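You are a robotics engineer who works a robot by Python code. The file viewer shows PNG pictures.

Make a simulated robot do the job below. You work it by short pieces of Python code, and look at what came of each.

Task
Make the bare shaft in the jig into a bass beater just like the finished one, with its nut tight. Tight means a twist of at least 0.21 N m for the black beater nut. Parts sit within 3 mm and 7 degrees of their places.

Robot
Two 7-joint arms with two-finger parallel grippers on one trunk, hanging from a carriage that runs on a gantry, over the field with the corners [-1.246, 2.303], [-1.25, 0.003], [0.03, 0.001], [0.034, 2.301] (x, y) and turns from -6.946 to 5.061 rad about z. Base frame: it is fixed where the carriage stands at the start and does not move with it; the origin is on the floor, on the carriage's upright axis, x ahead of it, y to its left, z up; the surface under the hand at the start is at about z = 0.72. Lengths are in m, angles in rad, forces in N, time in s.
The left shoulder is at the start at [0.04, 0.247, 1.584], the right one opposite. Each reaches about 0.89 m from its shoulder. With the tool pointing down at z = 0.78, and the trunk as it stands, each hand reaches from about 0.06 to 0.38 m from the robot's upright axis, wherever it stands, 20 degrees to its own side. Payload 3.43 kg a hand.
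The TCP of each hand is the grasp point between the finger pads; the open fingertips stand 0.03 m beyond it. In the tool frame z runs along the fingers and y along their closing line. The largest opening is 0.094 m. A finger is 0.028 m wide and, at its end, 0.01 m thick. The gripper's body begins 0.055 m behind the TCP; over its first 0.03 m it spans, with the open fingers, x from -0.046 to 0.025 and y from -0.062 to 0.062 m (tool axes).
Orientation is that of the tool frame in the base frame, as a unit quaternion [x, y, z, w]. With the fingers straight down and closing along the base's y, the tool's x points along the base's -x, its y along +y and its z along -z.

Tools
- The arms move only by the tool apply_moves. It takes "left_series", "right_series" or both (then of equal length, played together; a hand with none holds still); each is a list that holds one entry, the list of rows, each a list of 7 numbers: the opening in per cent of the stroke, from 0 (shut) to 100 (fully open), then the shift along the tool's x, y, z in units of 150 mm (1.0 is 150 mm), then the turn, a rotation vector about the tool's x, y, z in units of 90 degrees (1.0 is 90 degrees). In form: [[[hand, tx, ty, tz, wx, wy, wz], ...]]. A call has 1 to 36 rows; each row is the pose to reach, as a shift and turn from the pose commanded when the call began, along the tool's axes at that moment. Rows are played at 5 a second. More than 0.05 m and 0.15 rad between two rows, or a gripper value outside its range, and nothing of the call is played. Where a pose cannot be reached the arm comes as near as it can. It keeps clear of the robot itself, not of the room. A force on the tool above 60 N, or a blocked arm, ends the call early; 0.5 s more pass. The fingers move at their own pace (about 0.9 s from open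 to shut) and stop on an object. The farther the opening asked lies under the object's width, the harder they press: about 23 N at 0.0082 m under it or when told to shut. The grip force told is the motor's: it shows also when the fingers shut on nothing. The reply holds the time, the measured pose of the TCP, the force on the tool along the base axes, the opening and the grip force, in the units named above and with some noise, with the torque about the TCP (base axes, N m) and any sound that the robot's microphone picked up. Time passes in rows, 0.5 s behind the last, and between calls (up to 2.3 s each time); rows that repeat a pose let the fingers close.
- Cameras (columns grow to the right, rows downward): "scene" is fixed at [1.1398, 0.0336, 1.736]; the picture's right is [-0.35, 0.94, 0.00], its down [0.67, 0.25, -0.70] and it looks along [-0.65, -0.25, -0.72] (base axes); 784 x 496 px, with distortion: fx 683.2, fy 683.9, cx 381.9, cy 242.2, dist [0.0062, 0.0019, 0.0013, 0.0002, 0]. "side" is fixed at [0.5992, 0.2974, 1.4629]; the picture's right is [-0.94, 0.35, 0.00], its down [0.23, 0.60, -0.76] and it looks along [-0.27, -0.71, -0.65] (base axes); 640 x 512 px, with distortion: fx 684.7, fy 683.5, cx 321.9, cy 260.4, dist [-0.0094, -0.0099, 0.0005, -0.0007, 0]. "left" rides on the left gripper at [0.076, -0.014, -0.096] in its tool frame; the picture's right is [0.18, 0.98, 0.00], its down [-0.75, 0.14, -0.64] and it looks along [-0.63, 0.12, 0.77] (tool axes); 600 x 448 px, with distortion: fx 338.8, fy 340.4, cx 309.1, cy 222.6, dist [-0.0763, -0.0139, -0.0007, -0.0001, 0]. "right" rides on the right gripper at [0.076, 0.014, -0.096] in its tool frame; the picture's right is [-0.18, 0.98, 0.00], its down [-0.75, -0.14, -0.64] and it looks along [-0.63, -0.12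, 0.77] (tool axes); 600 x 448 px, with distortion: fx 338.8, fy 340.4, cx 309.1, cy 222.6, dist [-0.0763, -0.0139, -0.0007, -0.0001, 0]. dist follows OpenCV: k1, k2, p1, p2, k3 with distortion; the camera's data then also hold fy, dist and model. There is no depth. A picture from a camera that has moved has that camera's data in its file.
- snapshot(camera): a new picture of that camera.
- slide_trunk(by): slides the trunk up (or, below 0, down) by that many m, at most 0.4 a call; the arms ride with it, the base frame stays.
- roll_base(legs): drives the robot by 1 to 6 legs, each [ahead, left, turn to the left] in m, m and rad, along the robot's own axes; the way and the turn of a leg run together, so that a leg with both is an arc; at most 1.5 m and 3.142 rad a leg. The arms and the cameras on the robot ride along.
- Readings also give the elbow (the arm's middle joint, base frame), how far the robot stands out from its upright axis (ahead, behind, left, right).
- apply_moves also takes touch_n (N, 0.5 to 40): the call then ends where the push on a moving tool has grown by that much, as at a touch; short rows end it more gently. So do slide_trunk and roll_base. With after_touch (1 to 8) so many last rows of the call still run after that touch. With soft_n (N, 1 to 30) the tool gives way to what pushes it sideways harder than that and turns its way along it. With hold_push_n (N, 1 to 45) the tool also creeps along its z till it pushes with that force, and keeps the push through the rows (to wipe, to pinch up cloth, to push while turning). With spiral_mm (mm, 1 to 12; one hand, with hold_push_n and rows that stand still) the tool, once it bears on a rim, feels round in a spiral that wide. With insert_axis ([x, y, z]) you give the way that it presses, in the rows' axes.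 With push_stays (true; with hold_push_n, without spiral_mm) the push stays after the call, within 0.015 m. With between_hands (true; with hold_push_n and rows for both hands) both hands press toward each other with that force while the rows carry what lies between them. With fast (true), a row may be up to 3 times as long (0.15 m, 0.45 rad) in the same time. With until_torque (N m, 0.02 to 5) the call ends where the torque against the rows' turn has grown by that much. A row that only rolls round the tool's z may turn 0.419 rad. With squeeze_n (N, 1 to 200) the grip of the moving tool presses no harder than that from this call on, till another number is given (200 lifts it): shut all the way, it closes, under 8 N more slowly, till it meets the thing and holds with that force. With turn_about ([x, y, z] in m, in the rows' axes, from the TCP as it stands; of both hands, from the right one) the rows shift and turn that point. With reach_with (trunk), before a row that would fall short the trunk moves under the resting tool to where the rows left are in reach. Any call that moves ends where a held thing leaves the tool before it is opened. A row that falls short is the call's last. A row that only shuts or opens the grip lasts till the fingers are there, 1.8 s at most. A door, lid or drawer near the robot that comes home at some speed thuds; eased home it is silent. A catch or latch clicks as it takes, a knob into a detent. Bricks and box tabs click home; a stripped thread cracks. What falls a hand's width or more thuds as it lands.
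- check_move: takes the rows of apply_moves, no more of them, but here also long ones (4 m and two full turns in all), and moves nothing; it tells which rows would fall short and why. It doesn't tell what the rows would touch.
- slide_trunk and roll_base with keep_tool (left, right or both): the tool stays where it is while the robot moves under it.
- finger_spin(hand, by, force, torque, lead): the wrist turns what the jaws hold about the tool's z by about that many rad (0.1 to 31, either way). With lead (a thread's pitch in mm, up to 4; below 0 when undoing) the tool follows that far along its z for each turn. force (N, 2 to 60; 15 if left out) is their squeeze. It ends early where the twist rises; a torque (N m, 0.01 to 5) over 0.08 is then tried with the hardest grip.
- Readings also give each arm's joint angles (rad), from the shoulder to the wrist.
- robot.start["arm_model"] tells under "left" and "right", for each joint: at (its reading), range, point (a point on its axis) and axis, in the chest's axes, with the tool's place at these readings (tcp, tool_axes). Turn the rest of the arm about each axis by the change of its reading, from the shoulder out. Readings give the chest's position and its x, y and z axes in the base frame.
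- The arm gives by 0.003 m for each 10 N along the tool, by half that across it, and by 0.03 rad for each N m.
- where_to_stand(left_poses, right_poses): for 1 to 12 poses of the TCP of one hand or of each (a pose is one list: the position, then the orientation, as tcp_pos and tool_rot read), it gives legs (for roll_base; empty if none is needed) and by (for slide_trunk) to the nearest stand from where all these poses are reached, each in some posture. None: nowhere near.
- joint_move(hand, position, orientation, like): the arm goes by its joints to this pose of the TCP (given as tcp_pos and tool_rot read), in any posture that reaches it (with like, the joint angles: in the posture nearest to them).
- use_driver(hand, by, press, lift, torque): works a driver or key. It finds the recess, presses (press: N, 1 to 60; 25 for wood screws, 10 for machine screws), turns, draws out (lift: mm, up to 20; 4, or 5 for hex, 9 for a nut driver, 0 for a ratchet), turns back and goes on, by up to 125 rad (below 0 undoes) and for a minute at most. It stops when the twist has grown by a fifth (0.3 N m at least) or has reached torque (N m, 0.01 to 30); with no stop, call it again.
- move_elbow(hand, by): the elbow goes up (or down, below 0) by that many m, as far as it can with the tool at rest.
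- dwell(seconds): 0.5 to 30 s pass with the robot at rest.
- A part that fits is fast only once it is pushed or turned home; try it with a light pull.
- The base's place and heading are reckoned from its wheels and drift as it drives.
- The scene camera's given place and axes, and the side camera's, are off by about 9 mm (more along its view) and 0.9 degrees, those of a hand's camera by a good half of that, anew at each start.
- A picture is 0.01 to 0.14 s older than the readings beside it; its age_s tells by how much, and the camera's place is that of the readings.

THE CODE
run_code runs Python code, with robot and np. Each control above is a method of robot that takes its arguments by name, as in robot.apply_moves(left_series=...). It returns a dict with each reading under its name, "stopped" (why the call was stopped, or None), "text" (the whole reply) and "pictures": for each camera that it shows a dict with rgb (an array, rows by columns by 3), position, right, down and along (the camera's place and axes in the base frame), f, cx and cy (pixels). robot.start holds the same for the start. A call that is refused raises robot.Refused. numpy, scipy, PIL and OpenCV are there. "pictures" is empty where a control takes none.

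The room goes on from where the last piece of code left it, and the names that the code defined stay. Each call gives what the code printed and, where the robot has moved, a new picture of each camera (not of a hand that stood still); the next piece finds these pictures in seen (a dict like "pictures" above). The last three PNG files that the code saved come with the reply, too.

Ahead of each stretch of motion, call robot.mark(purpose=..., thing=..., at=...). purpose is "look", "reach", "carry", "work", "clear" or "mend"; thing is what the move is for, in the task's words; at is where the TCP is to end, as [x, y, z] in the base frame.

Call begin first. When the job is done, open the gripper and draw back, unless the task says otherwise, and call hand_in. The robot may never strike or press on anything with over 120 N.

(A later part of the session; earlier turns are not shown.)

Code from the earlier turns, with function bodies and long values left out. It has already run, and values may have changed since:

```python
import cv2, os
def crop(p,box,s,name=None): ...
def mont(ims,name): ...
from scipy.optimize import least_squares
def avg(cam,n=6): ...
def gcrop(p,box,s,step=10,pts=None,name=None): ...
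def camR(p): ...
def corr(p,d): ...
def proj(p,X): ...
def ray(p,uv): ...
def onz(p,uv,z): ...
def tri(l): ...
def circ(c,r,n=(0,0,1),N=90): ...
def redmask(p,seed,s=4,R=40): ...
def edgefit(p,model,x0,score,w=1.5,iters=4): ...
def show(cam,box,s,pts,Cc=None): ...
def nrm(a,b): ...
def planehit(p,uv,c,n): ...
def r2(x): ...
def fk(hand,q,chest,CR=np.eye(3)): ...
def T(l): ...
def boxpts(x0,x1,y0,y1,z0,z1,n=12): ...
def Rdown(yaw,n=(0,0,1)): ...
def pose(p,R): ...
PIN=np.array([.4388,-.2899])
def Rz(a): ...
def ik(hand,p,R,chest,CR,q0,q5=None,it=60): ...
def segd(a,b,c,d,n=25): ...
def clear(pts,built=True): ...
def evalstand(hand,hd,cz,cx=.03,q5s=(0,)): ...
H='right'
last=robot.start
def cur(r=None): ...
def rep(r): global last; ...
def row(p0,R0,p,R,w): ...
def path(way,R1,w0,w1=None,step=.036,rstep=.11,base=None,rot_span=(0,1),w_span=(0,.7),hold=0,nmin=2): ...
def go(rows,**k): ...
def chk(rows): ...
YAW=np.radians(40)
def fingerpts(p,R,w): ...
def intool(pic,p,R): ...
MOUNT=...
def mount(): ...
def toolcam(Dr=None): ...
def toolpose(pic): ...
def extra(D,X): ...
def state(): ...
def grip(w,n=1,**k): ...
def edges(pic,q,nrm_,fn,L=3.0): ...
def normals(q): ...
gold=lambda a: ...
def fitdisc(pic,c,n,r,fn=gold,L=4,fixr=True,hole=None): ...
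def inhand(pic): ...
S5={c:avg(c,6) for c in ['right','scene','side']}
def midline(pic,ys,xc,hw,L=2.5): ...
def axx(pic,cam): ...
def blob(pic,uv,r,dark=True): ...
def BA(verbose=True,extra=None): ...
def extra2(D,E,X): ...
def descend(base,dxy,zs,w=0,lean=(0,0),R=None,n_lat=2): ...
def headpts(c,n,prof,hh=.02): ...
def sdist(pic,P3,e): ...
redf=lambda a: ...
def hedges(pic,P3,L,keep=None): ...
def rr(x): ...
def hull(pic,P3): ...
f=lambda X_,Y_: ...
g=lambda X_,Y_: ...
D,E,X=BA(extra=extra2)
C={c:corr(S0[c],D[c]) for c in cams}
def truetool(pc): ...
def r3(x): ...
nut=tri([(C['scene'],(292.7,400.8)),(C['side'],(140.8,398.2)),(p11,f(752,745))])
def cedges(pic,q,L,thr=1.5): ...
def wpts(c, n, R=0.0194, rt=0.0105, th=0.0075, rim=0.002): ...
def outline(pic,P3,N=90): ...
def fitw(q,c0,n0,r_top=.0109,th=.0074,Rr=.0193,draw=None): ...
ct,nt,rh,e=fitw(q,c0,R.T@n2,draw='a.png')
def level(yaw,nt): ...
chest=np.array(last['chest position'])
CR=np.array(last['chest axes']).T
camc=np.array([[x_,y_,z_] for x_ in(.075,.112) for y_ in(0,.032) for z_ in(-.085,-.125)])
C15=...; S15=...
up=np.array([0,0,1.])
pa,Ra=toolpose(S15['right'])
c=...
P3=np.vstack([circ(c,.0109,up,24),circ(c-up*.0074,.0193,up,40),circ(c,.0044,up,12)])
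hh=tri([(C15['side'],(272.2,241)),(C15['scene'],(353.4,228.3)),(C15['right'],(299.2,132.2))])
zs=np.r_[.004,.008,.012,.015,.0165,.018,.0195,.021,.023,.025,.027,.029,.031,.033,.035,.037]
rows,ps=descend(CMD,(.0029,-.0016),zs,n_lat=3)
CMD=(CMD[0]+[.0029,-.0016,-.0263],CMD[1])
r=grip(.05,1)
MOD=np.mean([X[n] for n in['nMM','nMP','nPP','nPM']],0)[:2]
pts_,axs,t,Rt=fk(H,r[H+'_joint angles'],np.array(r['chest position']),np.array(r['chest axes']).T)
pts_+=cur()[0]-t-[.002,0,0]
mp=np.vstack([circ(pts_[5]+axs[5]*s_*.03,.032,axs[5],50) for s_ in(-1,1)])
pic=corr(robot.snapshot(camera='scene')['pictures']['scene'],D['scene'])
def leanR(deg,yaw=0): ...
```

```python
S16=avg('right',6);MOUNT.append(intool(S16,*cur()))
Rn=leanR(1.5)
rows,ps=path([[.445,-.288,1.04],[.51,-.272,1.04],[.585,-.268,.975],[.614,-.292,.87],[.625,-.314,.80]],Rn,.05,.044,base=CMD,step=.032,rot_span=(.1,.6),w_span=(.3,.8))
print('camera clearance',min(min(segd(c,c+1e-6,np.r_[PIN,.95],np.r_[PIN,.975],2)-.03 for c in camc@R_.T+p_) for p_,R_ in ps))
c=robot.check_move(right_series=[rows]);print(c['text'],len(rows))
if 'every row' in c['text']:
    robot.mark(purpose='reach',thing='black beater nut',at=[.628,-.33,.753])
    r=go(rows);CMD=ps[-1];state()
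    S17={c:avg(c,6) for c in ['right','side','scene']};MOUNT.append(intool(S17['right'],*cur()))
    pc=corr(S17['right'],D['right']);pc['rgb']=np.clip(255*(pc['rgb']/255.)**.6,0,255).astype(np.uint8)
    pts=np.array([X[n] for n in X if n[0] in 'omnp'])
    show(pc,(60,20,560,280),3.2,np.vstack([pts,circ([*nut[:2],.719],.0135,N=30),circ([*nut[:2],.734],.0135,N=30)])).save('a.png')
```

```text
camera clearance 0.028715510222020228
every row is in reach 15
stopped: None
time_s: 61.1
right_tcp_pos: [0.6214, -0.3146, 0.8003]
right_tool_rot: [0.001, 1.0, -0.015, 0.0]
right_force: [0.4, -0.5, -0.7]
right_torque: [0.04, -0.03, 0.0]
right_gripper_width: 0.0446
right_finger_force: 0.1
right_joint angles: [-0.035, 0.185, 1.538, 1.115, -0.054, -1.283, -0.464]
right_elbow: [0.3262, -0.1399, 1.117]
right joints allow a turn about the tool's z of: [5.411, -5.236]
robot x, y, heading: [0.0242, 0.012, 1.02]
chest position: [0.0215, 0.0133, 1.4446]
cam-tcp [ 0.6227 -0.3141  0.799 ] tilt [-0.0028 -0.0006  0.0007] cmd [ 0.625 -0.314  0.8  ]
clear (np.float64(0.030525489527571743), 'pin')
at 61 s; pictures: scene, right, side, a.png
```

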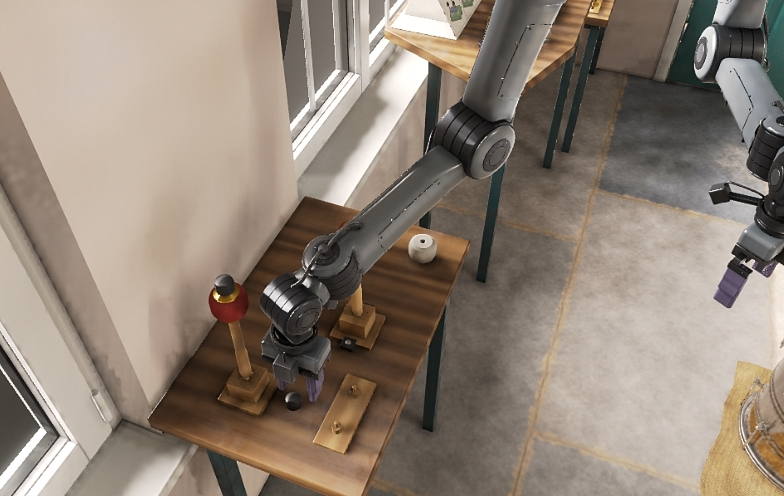

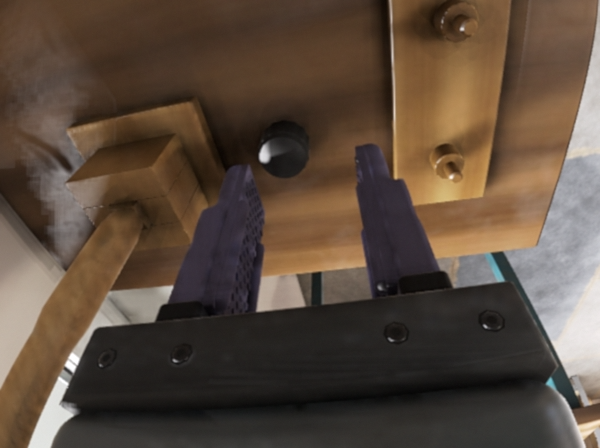

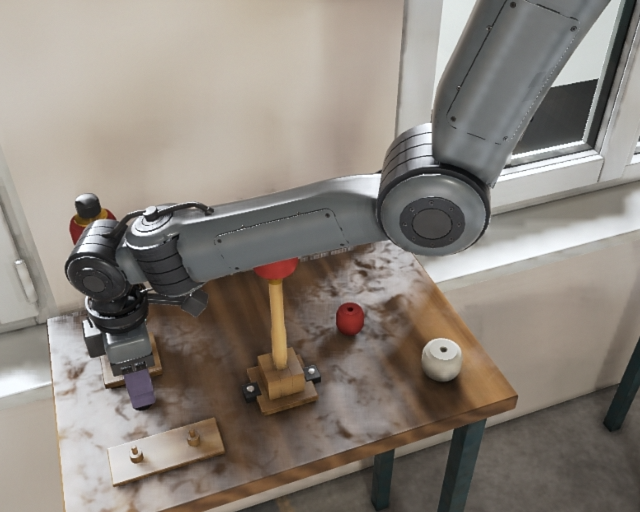

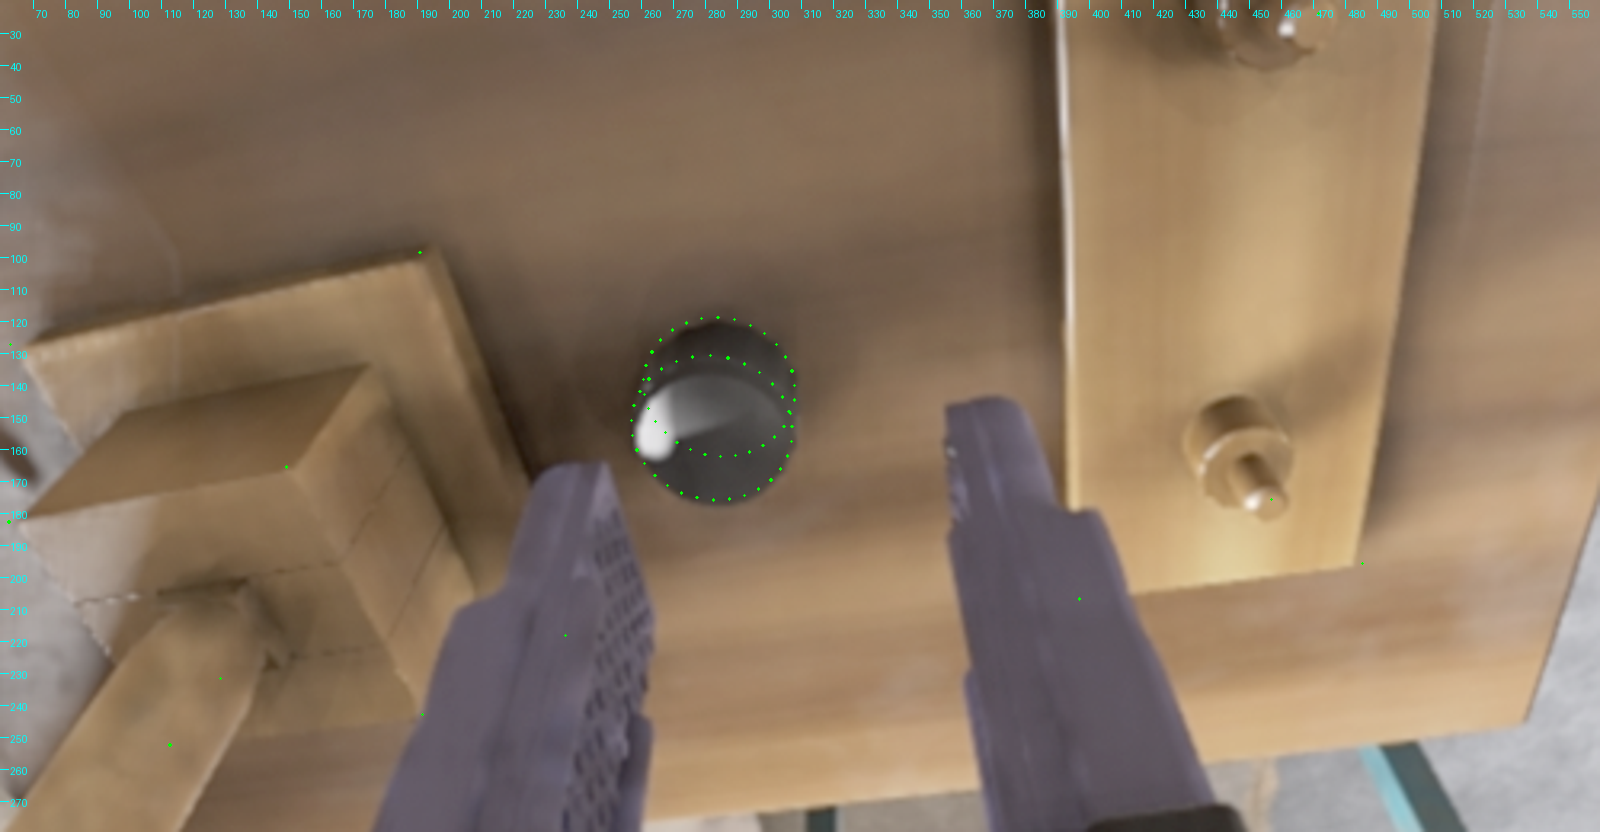

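```python
def pnp(pic,o):
    base=corr(pic,D['right'])
    s=least_squares(lambda d:np.r_[((proj(corr(base,d),np.array([X[n] for n in o]))-np.array(list(o.values())))/.6).ravel(),d[:3]/.004,d[3:]/.003],np.zeros(6),x_scale=.001,loss='soft_l1')
    print('pnp',s.x,np.abs(s.fun[:-6]).mean()*.6);return corr(base,s.x)
g=lambda X_,Y_:(X_/3.2+59.5,Y_/3.2+19.5)
p17=pnp(S17['right'],dict(mMM=g(26,347),mMP=g(424,259),nMM=g(25,519),nMP=g(291,474),oPP=g(1354,566),peg2=g(1268,502),nPP=g(420,716)))
pt,Rt_=truetool(p17);print('tool in map',pt,'cmd',CMD[0])
nut2=onz(p17,(282.9,148.7),.7262);print('nut',nut,nut2)
tgt=np.array([*(nut[:2]+nut2[:2])/2,.7265])-Rn@[0,0,.0272]
tc_=tgt+np.r_[(CMD[0]-pt)[:2],.0003];print(tgt,tc_)
rows,ps=path([[tc_[0]-.0005,tc_[1]+.003,.775],tc_],Rn,.044,.042,base=CMD,step=.014)
c=robot.check_move(right_series=[rows]);print(c['text'],len(rows))
if 'every row' in c['text']:
    r=go(rows);CMD=ps[-1];state()
    S18={c:avg(c,6) for c in ['right','side','scene']};MOUNT.append(intool(S18['right'],*cur()))
    def bright(p,gm=.55): q=dict(p);q['rgb']=np.clip(255*(p['rgb']/255.)**gm,0,255).astype(np.uint8);return q
    show(bright(inhand(S18['right'])),(235,125,380,245),7,np.vstack([circ([0,0,.035],.0135,N=30),circ([0,0,.02],.0135,N=30)])).save('a.png')
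    gcrop(S18['scene'],(195,260,345,420),6,name='b.png')
```

```text
pnp [ 0.0009  0.     -0.0028  0.0005 -0.0033 -0.0019] 0.8414854088539008
tool in map [ 0.6209 -0.3133  0.8011] cmd [ 0.625 -0.314  0.8  ]
nut [ 0.6262 -0.3301  0.7267] [ 0.6263 -0.3303  0.7262]
[ 0.6263 -0.3295  0.7537] [ 0.6303 -0.3302  0.754 ]
every row is in reach 5
stopped: None
time_s: 62.5
right_tcp_pos: [0.6272, -0.3304, 0.7532]
right_tool_rot: [0.001, 1.0, -0.014, -0.001]
right_force: [0.3, 0.3, 0.1]
right_torque: [0.06, 0.02, -0.01]
right_gripper_width: 0.0426
right_finger_force: 0.2
right_joint angles: [-0.044, 0.328, 1.546, 0.775, -0.058, -1.087, -0.476]
right_elbow: [0.365, -0.164, 1.1328]
right joints allow a turn about the tool's z of: [5.061, -6.283]
robot x, y, heading: [0.0242, 0.012, 1.02]
chest position: [0.0215, 0.0133, 1.4446]
cam-tcp [ 0.6284 -0.3297  0.7533] tilt [-0.0013  0.0009  0.0009] cmd [ 0.6303 -0.3302  0.754 ]
clear (np.float64(0.010445185829017586), 'modh')
at 63 s; pictures: scene, right, side, a.png, b.png
```

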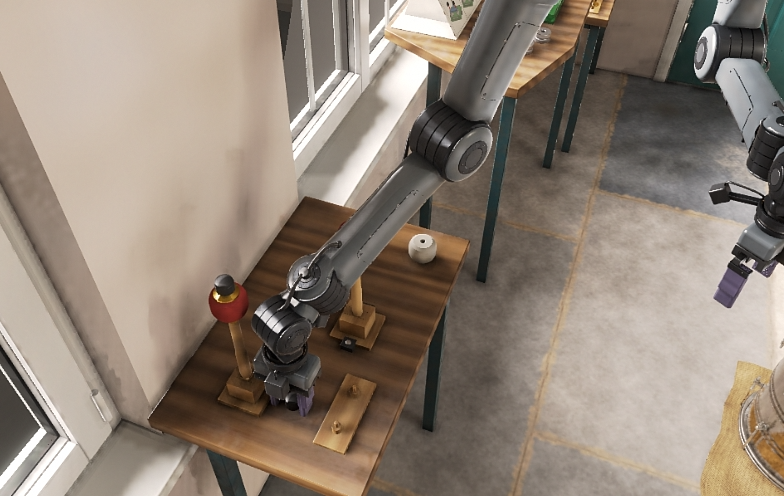

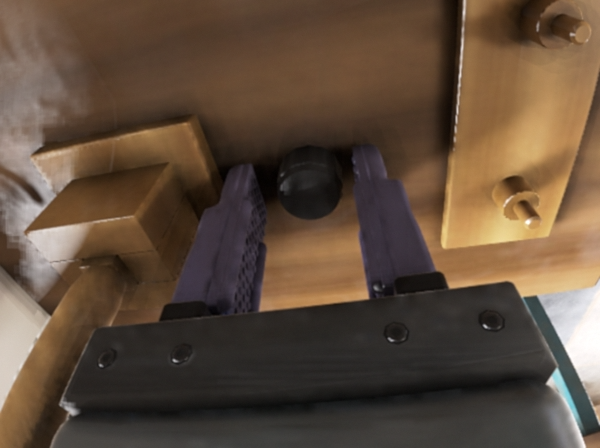

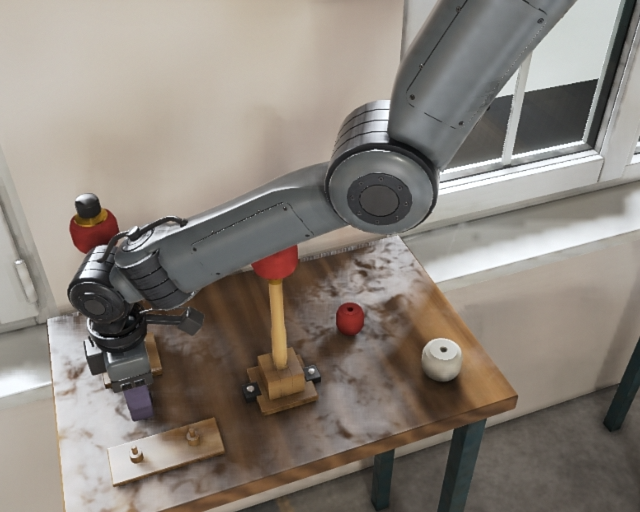

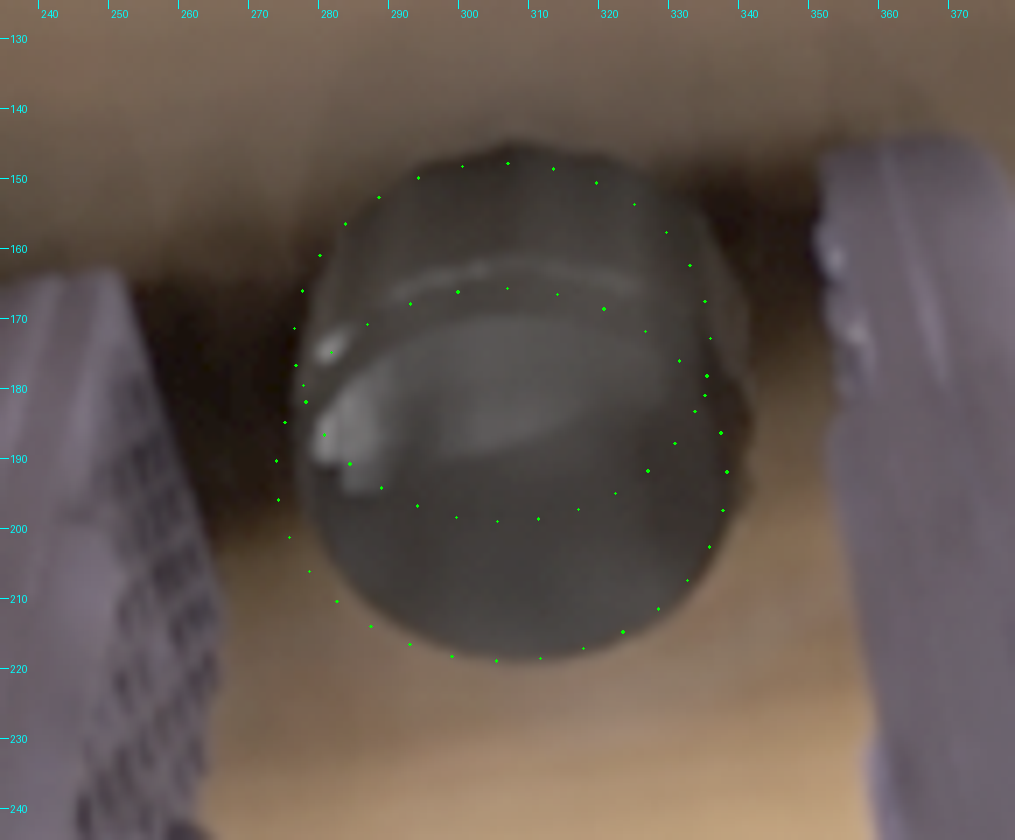

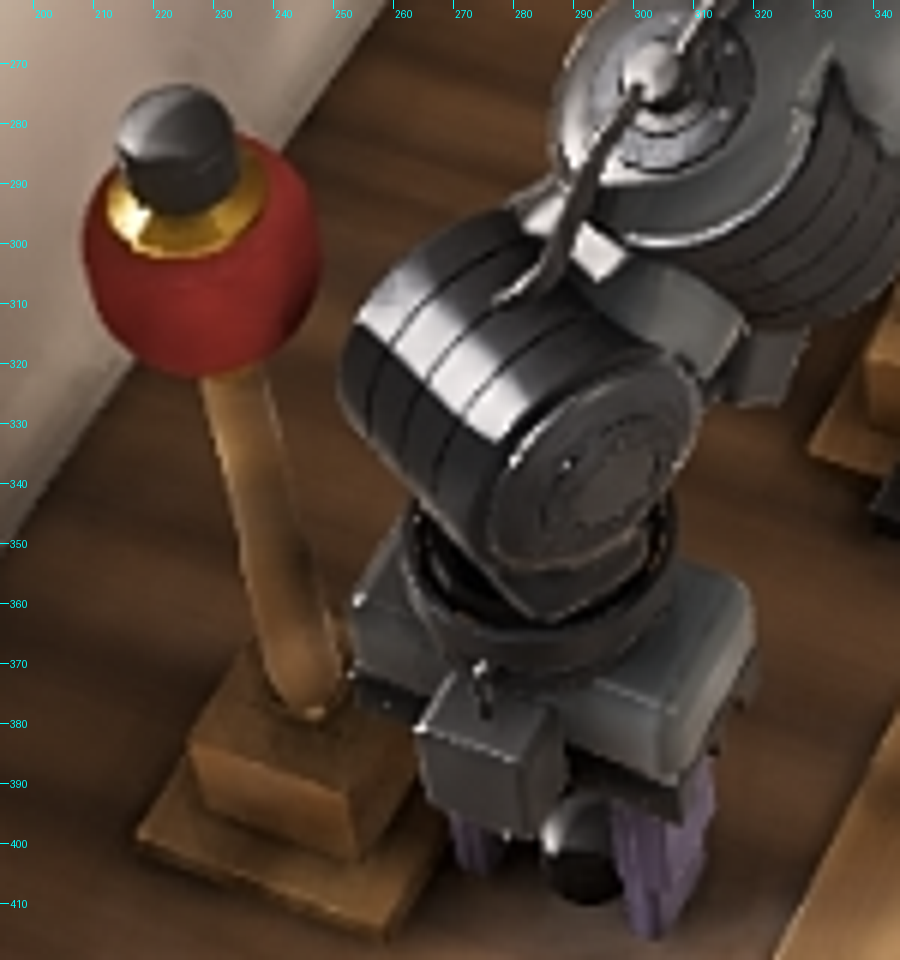

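```python
pn=CMD[0]+[-.0004,.0012,0]
r=go([row(*CMD,pn,CMD[1],0)]*4);CMD=(pn,CMD[1])
S19=avg('right',6);MOUNT.append(intool(S19,*cur()))
show(bright(inhand(S19)),(235,125,380,245),7,np.vstack([circ([0,0,.035],.0135,N=30),circ([0,0,.02],.0135,N=30)])).save('a.png')
for cz in(1.52,1.56,1.60,1.62):
  for z in(1.04,1.02):
    qq,e,P_=ik(H,np.r_[PIN,z],Rdown(0),np.r_[chest[:2],cz],CR,last[H+'_joint angles'],0);print(cz,z,qq.round(2),round(e,4),P_[3].round(3))
```

```text
stopped: None
time_s: 63.7
right_tcp_pos: [0.6269, -0.3288, 0.7518]
right_tool_rot: [0.001, 1.0, -0.014, -0.001]
right_force: [0.3, 0.6, 0.4]
right_mean force: [-0.16, 0.33, 0.1]
right_torque: [0.0, 0.07, 0.01]
right_gripper_width: 0.0267
right_finger_force: 23.3
right_joint angles: [-0.042, 0.325, 1.545, 0.777, -0.056, -1.086, -0.476]
right_elbow: [0.3671, -0.1646, 1.1363]
right joints allow a turn about the tool's z of: [5.061, -6.283]
robot x, y, heading: [0.0242, 0.012, 1.02]
chest position: [0.0215, 0.0133, 1.4446]
1.52 1.04 [ 0.1  -0.32  1.88  2.1   0.   -1.77 -0.84] 0.0 [ 0.198 -0.021  1.19 ]
1.52 1.02 [ 0.1  -0.32  1.88  2.05  0.   -1.71 -0.84] 0.0 [ 0.197 -0.02   1.19 ]
1.56 1.04 [ 0.1  -0.32  1.88  2.    0.   -1.66 -0.84] 0.0 [ 0.197 -0.02   1.23 ]
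1.56 1.02 [ 0.1  -0.32  1.88  1.94  0.   -1.6  -0.84] 0.0 [ 0.197 -0.02   1.23 ]
1.6 1.04 [ 0.1  -0.32  1.88  1.88  0.   -1.55 -0.84] 0.0 [ 0.198 -0.021  1.27 ]
1.6 1.02 [ 0.1  -0.31  1.87  1.82  0.   -1.49 -0.84] 0.0 [ 0.2   -0.023  1.269]
1.62 1.04 [ 0.1  -0.31  1.87  1.82  0.   -1.49 -0.84] 0.0 [ 0.2   -0.023  1.289]
1.62 1.02 [ 0.09 -0.3   1.87  1.75  0.   -1.44 -0.84] 0.0 [ 0.203 -0.026  1.288]
at 64 s; pictures: scene, right, side, a.png
```

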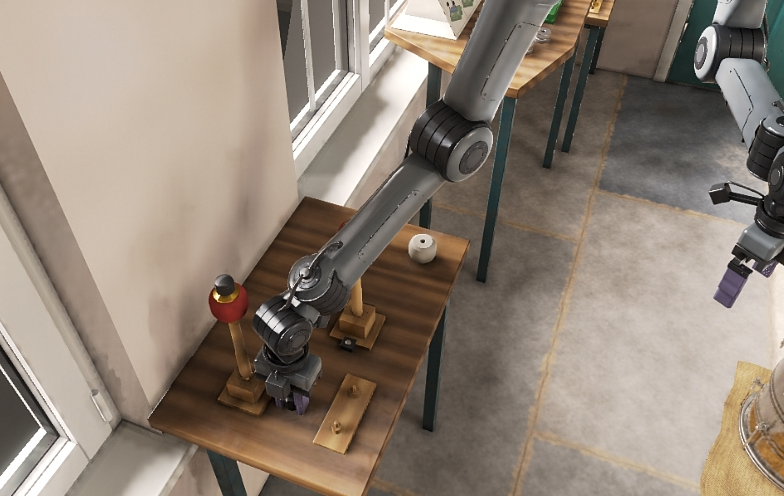

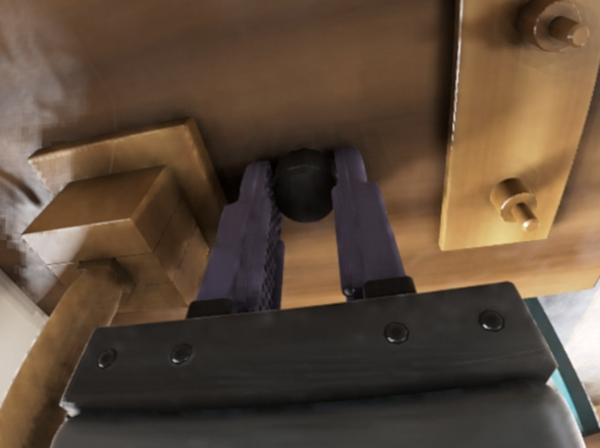

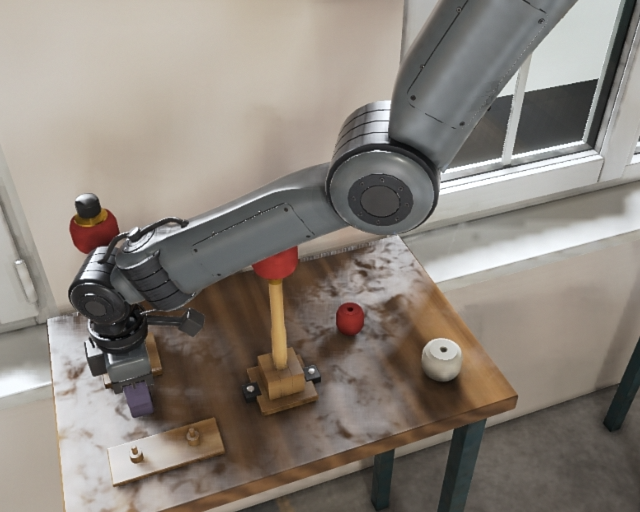

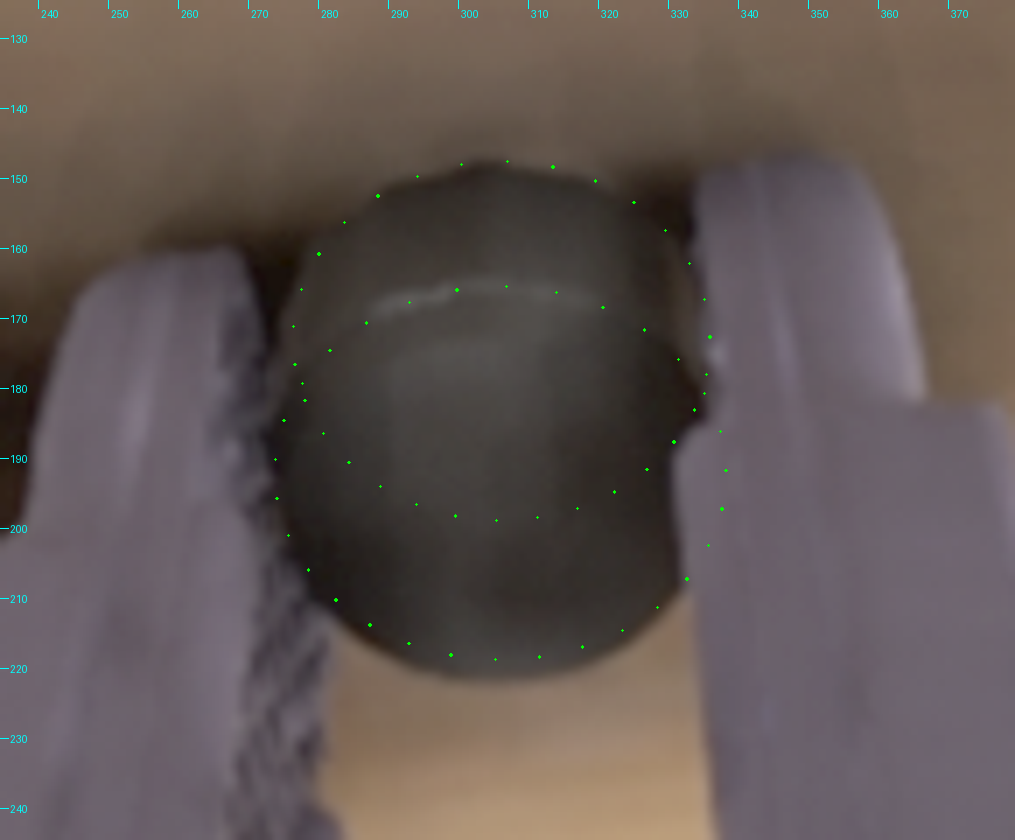

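```python
robot.mark(purpose='carry',thing='black beater nut',at=[.4415,-.2905,1.028])
rows,ps=path([[.627,-.318,.785],[.615,-.295,.835]],Rn,0,base=CMD,step=.025)
r=go(rows);CMD=ps[-1]
r=rep(robot.slide_trunk(by=.15));CMD=(CMD[0]+[0,0,.15],CMD[1])
rows,ps=path([[.58,-.291,1.03],[.51,-.29,1.053],[.4415,-.2905,1.042]],Rdown(YAW),0,base=CMD,step=.028)
c=robot.check_move(right_series=[rows]);print(c['text'],len(rows))
if 'every row' in c['text']:
    r=go(rows);CMD=ps[-1];state()
    S20={c:avg(c,6) for c in ['right','side','scene']};MOUNT.append(intool(S20['right'],*cur()))
    C20={c:corr(S20[c],D[c]) for c in S20}
    axis=np.array([X['collar']+(X['tip']-X['collar'])*t for t in np.linspace(.7,1.6,10)])
    mont([show(bright(C20['scene'],.7),(330,188,380,245),14,axis),show(bright(C20['side'],.7),(245,185,300,260),11,axis)],'a.png')
    show(bright(C20['right'],.7),(235,70,380,240),6,axis).save('b.png')
```

```text
stopped: None
time_s: 65.1
right_tcp_pos: [0.6129, -0.2938, 0.8364]
right_tool_rot: [0.001, 1.0, -0.015, 0.0]
right_force: [0.1, -0.9, 0.0]
right_torque: [0.0, -0.03, 0.02]
right_gripper_width: 0.0267
right_finger_force: 22.9
right_joint angles: [-0.03, 0.094, 1.517, 1.326, -0.058, -1.405, -0.44]
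right_elbow: [0.3047, -0.12, 1.1112]
right joints allow a turn about the tool's z of: [5.585, -5.411]
robot x, y, heading: [0.0242, 0.012, 1.02]
chest position: [0.0215, 0.0133, 1.4446]
stopped: None
time_s: 67.5
right_tcp_pos: [0.6124, -0.294, 0.9845]
right_tool_rot: [0.001, 1.0, -0.014, 0.0]
right_force: [-0.2, -0.2, -0.9]
right_torque: [0.04, -0.02, -0.01]
right_gripper_width: 0.0267
right_finger_force: 22.8
right_joint angles: [-0.031, 0.096, 1.517, 1.323, -0.063, -1.403, -0.435]
right_elbow: [0.3024, -0.1219, 1.2587]
robot x, y, heading: [0.0242, 0.012, 1.02]
chest position: [0.0222, 0.0135, 1.5944]
every row is in reach 9
stopped: None
time_s: 70.1
right_tcp_pos: [0.4388, -0.2884, 1.0425]
right_tool_rot: [-0.34, 0.941, 0.001, 0.0]
right_force: [-0.2, -0.3, -0.2]
right_torque: [0.01, -0.03, 0.0]
right_gripper_width: 0.0267
right_finger_force: 23.0
right_joint angles: [0.147, -0.229, 2.112, 1.85, -0.906, -1.583, -0.866]
right_elbow: [0.2283, -0.0296, 1.2613]
right joints allow a turn about the tool's z of: [0.175, -2.443]
robot x, y, heading: [0.0242, 0.012, 1.02]
chest position: [0.0234, 0.0134, 1.5947]
cam-tcp [ 0.4397 -0.2896  1.0413] tilt [ 0.0002 -0.0002 -0.0034] cmd [ 0.4415 -0.2905  1.042 ]
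clear (np.float64(0.12483729943995524), 'pin')
at 70 s; pictures: scene, right, left, side, a.png, b.png
```

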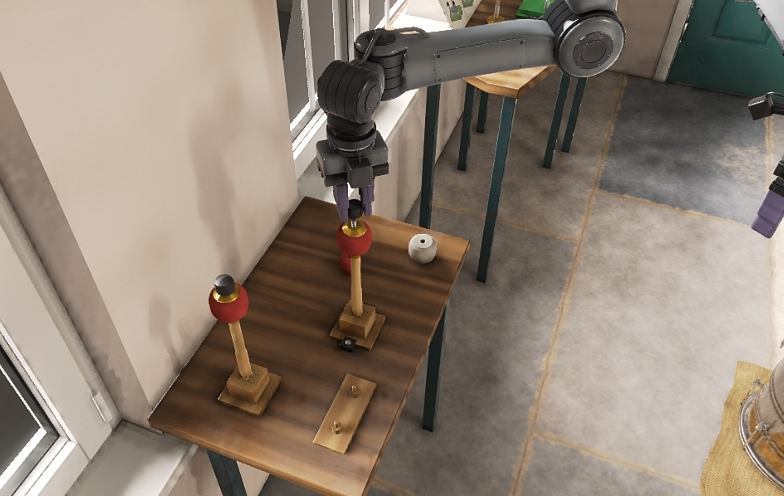

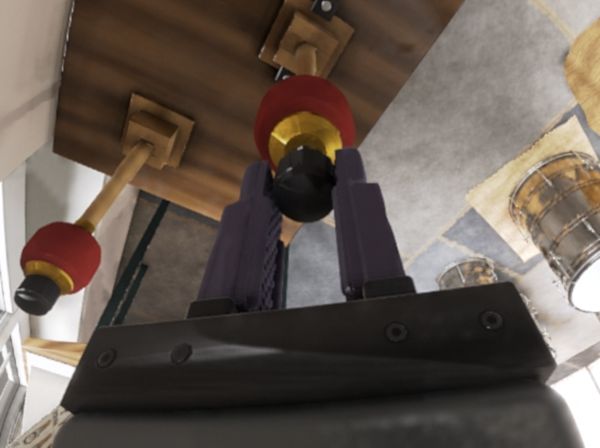

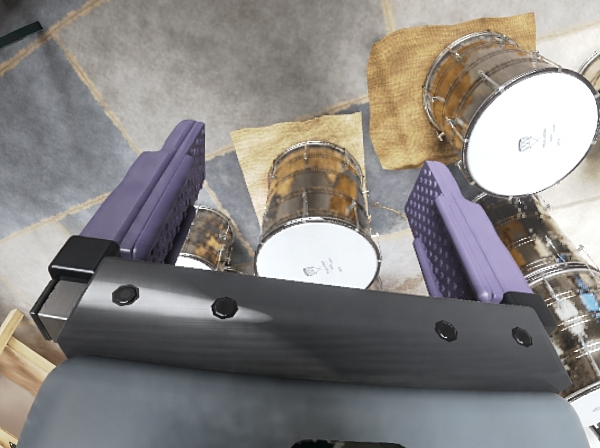

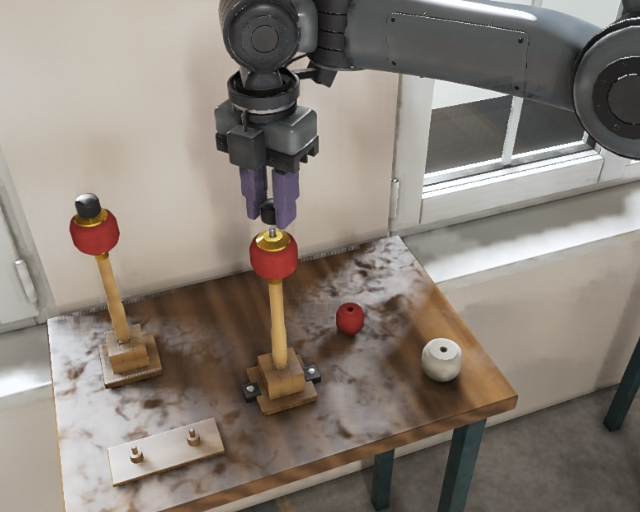

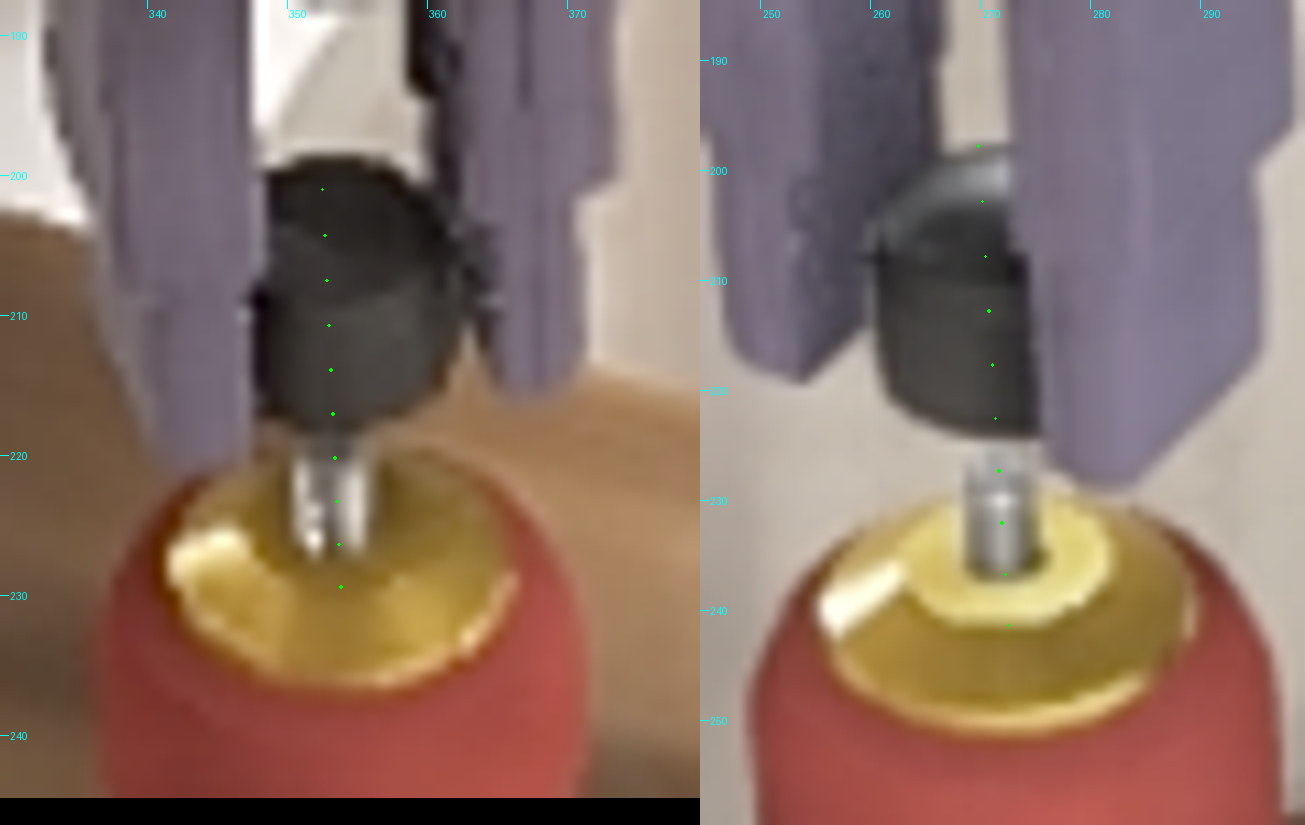

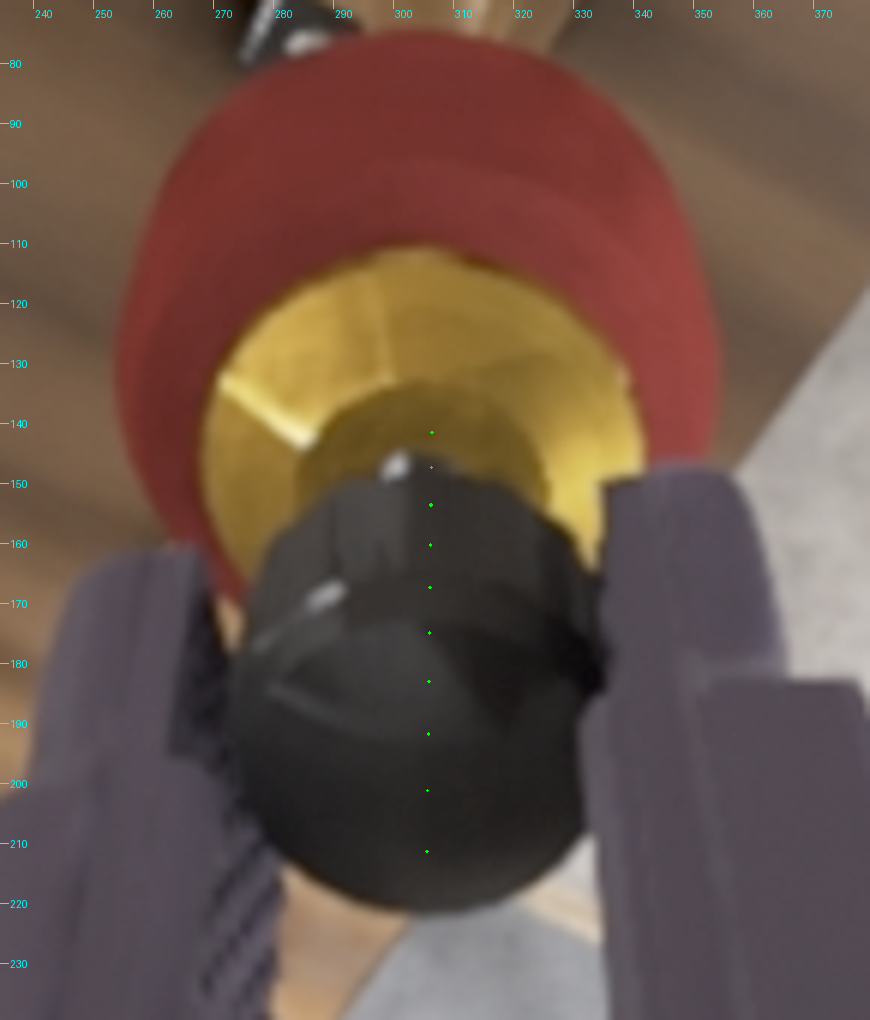

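```python
def npts(c,y,n=(0,0,1)):
    n=np.array(n,float);r_,h,hd=y
    o=[circ(c,r_,n,72),circ(c+n*h,r_,n,72)]
    for a in(.35,.7,1.05,1.4): o.append(circ(c+n*(h+hd*np.sin(a)),(r_-.001)*np.cos(a),n,48))
    return np.vstack(o)
y=np.array([.0137,.015,.006]);cm=np.r_[MOD+[-.001,0],.983];cn=np.array([.4385,-.2885,1.006])
for it in range(3):
    m1=cedges(C['side'],outline(C['side'],npts(cm,y),100),1.5,3);m2=cedges(C['scene'],outline(C['scene'],npts(cm,y),100),1.5,3)
    e1=cedges(C20['side'],outline(C20['side'],npts(cn,y),100),1.5,3);e1=e1[((e1[:,0]<274)&(e1[:,1]>214))|((e1[:,0]>265)&(e1[:,0]<271.5))]
    e2=cedges(C20['scene'],outline(C20['scene'],npts(cn,y),100),1.5,3);e2=e2[((e2[:,0]>348.5)&(e2[:,1]>211))|((e2[:,0]>349)&(e2[:,0]<359))]
    def r6(x): return np.r_[sdist(C['side'],npts(x[3:6],x[:3]),m1),sdist(C['scene'],npts(x[3:6],x[:3]),m2),sdist(C20['side'],npts(x[6:],x[:3]),e1),sdist(C20['scene'],npts(x[6:],x[:3]),e2)]
    s=least_squares(r6,np.r_[y,cm,cn],x_scale=.001,loss='cauchy',f_scale=.3);y,cm,cn=s.x[:3],s.x[3:6],s.x[6:];print(y,cm,cn,np.median(abs(s.fun)))
NY=y;NM=cm
print('tip',X['tip'])
mont([show(bright(C20['scene'],.7),(335,192,375,232),13,hull(C20['scene'],npts(cn,y))),show(bright(C20['side'],.7),(250,192,295,240),11,hull(C20['side'],npts(cn,y))),show(C['side'],(68,187,110,228),12,hull(C['side'],npts(cm,y)))],'a.png')
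pa,Ra=toolpose(S20['right']);print('tool axis by arm',pa+Ra@[0,0,.0345]);print('washer top by hand cam',onz(C20['right'],(304.7,152.5),.9825))
for tot in(1.,2.,3.):
    n=int(tot/.14)+1;print(tot,end=' ');chk([[0,0,0,.08*min(1,(i+1)/3),0,0,tot*(i+1)/n/(np.pi/2)] for i in range(n)])
```

```text
[0.0134 0.0159 0.005 ] [ 0.6291 -0.4096  0.9845] [ 0.4372 -0.2904  1.0033] 0.21886274572824505
[0.0134 0.0153 0.0054] [ 0.629  -0.4096  0.9856] [ 0.4366 -0.2905  1.003 ] 0.2966081984203299
[0.0133 0.016  0.0036] [ 0.629  -0.4097  0.9856] [ 0.4363 -0.2915  1.0019] 0.34685112162890075
tip [ 0.4392 -0.2899  0.9944]
tool axis by arm [ 0.4396 -0.2895  1.0069]
washer top by hand cam [ 0.4415 -0.2895  0.9825]
1.0 every row is in reach
2.0 every row is in reach
3.0 every row is in reach
at 70 s; pictures: scene, side, a.png
```

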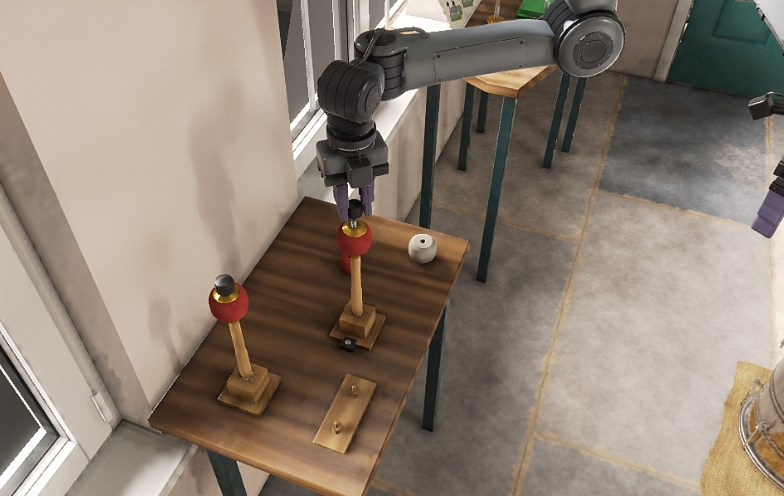

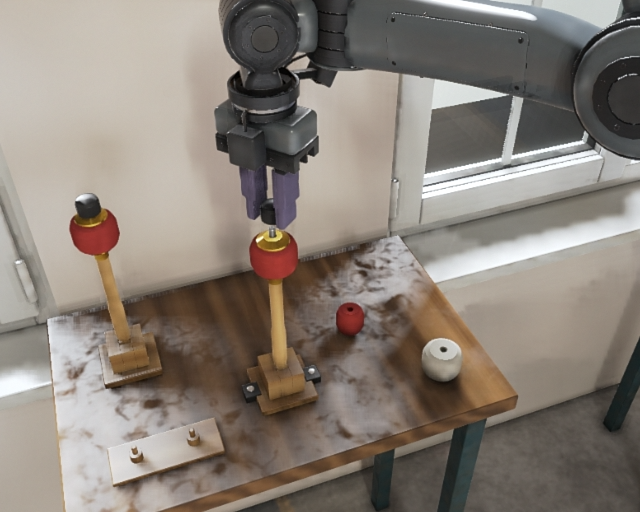

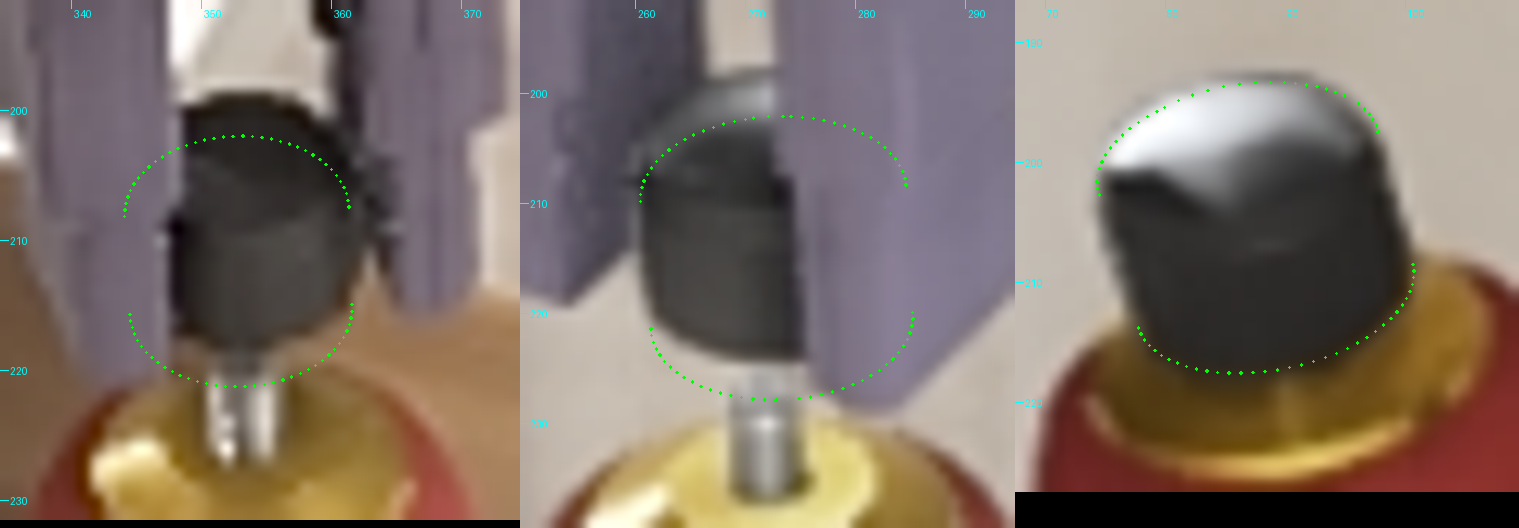

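```python
def un(l,o,s_,xo=0): return (np.array(l,float)-[xo,0])/s_+np.array(o)-.5
e2=un([(330,433),(400,418),(440,385),(462,320),(345,155),(410,172),(280,168),(275,420)],(330,188),14)
e1=un([(876,290),(878,360),(890,395),(930,420),(1000,437),(1000,146),(950,157),(900,198)],(245,185),11,700)
m2=un([(250,90),(190,110),(147,185),(160,260),(200,298),(250,311),(320,285),(347,230),(335,150),(305,108)],(200,265),10)
m1=un([(860,72),(780,95),(735,160),(760,262),(800,295),(850,302),(920,280),(968,225),(950,140),(915,88)],(60,185),9,600)
s=least_squares(r6,np.r_[.0135,.016,.006,.629,-.41,.984,.4385,-.2885,1.008],x_scale=.001,loss='soft_l1',f_scale=.4);y,cm,cn=s.x[:3],s.x[3:6],s.x[6:];print(y,cm,cn,s.fun.round(1));NY=y;NM=cm
print('tip',X['tip'])
# same hand parts in the picture of the first washer, whose offset is known
def shift(A,B,box):
    x0,y0,x1,y1=box;a=A['rgb'].astype(np.float32).mean(2);b=B['rgb'].astype(np.float32).mean(2)
    up_=lambda im:cv2.resize(im,None,fx=8,fy=8,interpolation=cv2.INTER_CUBIC)
    m=cv2.matchTemplate(up_(b[y0-12:y1+12,x0-12:x1+12]),up_(a[y0:y1,x0:x1]),cv2.TM_CCOEFF_NORMED);_,v,_,l=cv2.minMaxLoc(m);return np.array(l)/8-12,v
d1,v1=shift(S5['side'],S20['side'],(226,112,305,168));d2,v2=shift(S5['scene'],S20['scene'],(323,135,385,180));print(d1,v1,d2,v2)
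ref=X['held']+[0,0,.11];new=tri([(C['side'],proj(C['side'],ref)[0]+d1),(C['scene'],proj(C['scene'],ref)[0]+d2)]);print('hand moved by',new-ref,'-> tool axis',X['held']+new-ref)
mont([show(bright(C20['scene'],.7),(335,192,375,232),13,hull(C20['scene'],npts(cn,y))),show(bright(C20['side'],.7),(250,192,295,240),11,hull(C20['side'],npts(cn,y))),show(C['side'],(68,187,110,228),12,hull(C['side'],npts(cm,y)))],'a.png')
```

```text
[0.0134 0.0166 0.0029] [ 0.629  -0.41    0.9858] [ 0.4366 -0.2897  1.0085] [ 0.2 -0.1 -0.2  0.4  0.4  0.7  0.2 -0.3 -0.1 -0.6  0.6  0.3 -0.3  0.3 -0.7 -0.3 -0.3 -0.5  0.1  0.1  0.1  0.5  0.5  0.   0.1 -0.1 -0.2 -1.2 -0.1
 -0.4 -0.6  0.1  0.3  0.2  0.2 -0.2]
tip [ 0.4392 -0.2899  0.9944]
[-1.75 -6.25] 0.9086809158325195 [-0.625 -3.5  ] 0.9685277342796326
hand moved by [ 0.0013 -0.0002  0.0073] -> tool axis [ 0.4398 -0.2885  1.017 ]
at 70 s; pictures: a.png
```

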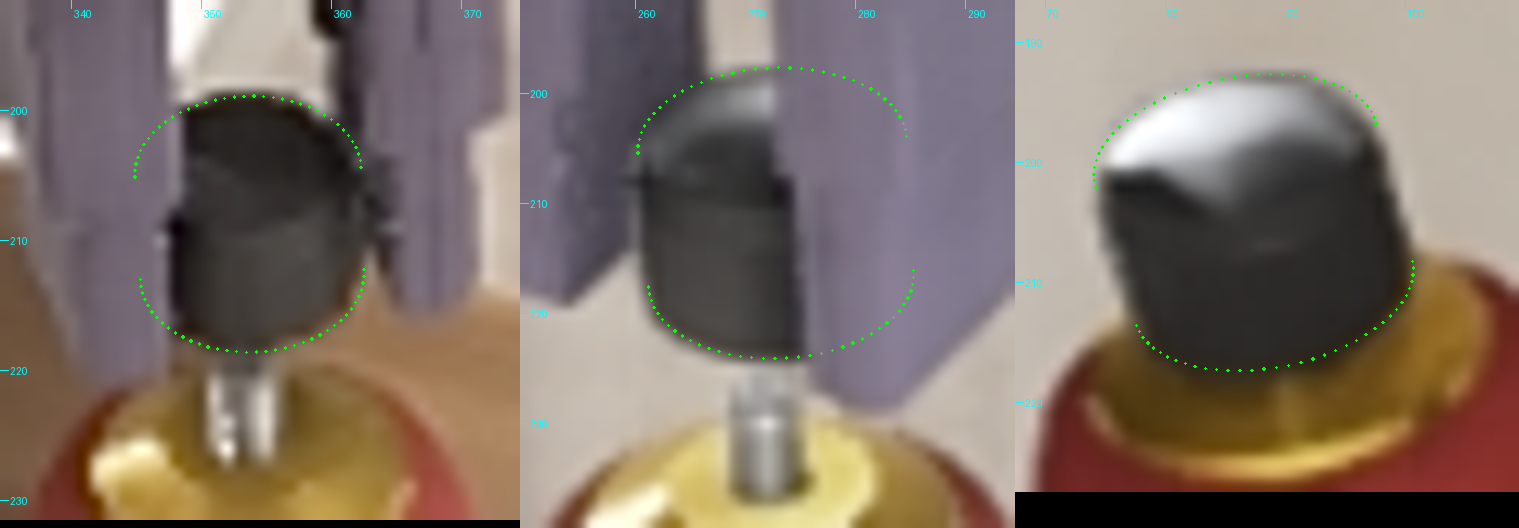

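```python
zs=np.r_[.003,.006,.009,.011,np.arange(.012,.0221,.001)]
rows,ps=descend(CMD,(.001,-.0012),zs,n_lat=2)
r=go(rows,touch_n=3);state()
S21={c:avg(c,6) for c in ['right','side','scene']}
C21={c:corr(S21[c],D[c]) for c in S21}
mont([show(bright(C21['scene'],.7),(330,192,380,245),13,axis),show(bright(C21['side'],.7),(245,195,300,260),10,axis),gcrop(bright(C21['right'],.7),(255,110,355,230),5)],'a.png')
d1,v1=shift(S20['side'],S21['side'],(226,112,305,160));d2,v2=shift(S20['scene'],S21['scene'],(323,135,385,175));print(d1,v1,d2,v2)
ref=np.array([.44,-.289,1.125]);print('moved',tri([(C['side'],proj(C['side'],ref)[0]+d1),(C['scene'],proj(C['scene'],ref)[0]+d2)])-ref)
```

```text
stopped: stopped in row 15 (right hand): the force on the tool changed by as much as was asked; the commanded pose now lies on the row's line, as far along as the tool got
time_s: 73.6
right_tcp_pos: [0.4405, -0.2912, 1.0227]
right_tool_rot: [-0.339, 0.941, 0.001, 0.0]
right_force: [1.2, 0.3, 0.3]
right_torque: [0.03, -0.02, 0.01]
right_gripper_width: 0.0267
right_finger_force: 22.4
right_joint angles: [0.061, -0.236, 2.033, 1.772, -0.949, -1.51, -0.745]
right_elbow: [0.2129, -0.0489, 1.2583]
right joints allow a turn about the tool's z of: [0.0, -2.793]
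robot x, y, heading: [0.0242, 0.012, 1.02]
chest position: [0.0235, 0.0134, 1.595]
stopped in row 15 (right hand): the force on the tool changed by as much as was asked; the commanded pose now lies on the row's line, as far along as the tool got
cam-tcp [ 0.44   -0.2909  1.0233] tilt [ 0.0017 -0.0003 -0.0065] cmd [ 0.4415 -0.2905  1.042 ]
clear (np.float64(0.10520285981362852), 'pin')
[-1.75 12.  ] 0.4651702642440796 [-1.5  11.25] 0.9119277596473694
moved [ 0.0032 -0.0018 -0.0161]
at 74 s; pictures: scene, right, side, a.png
```

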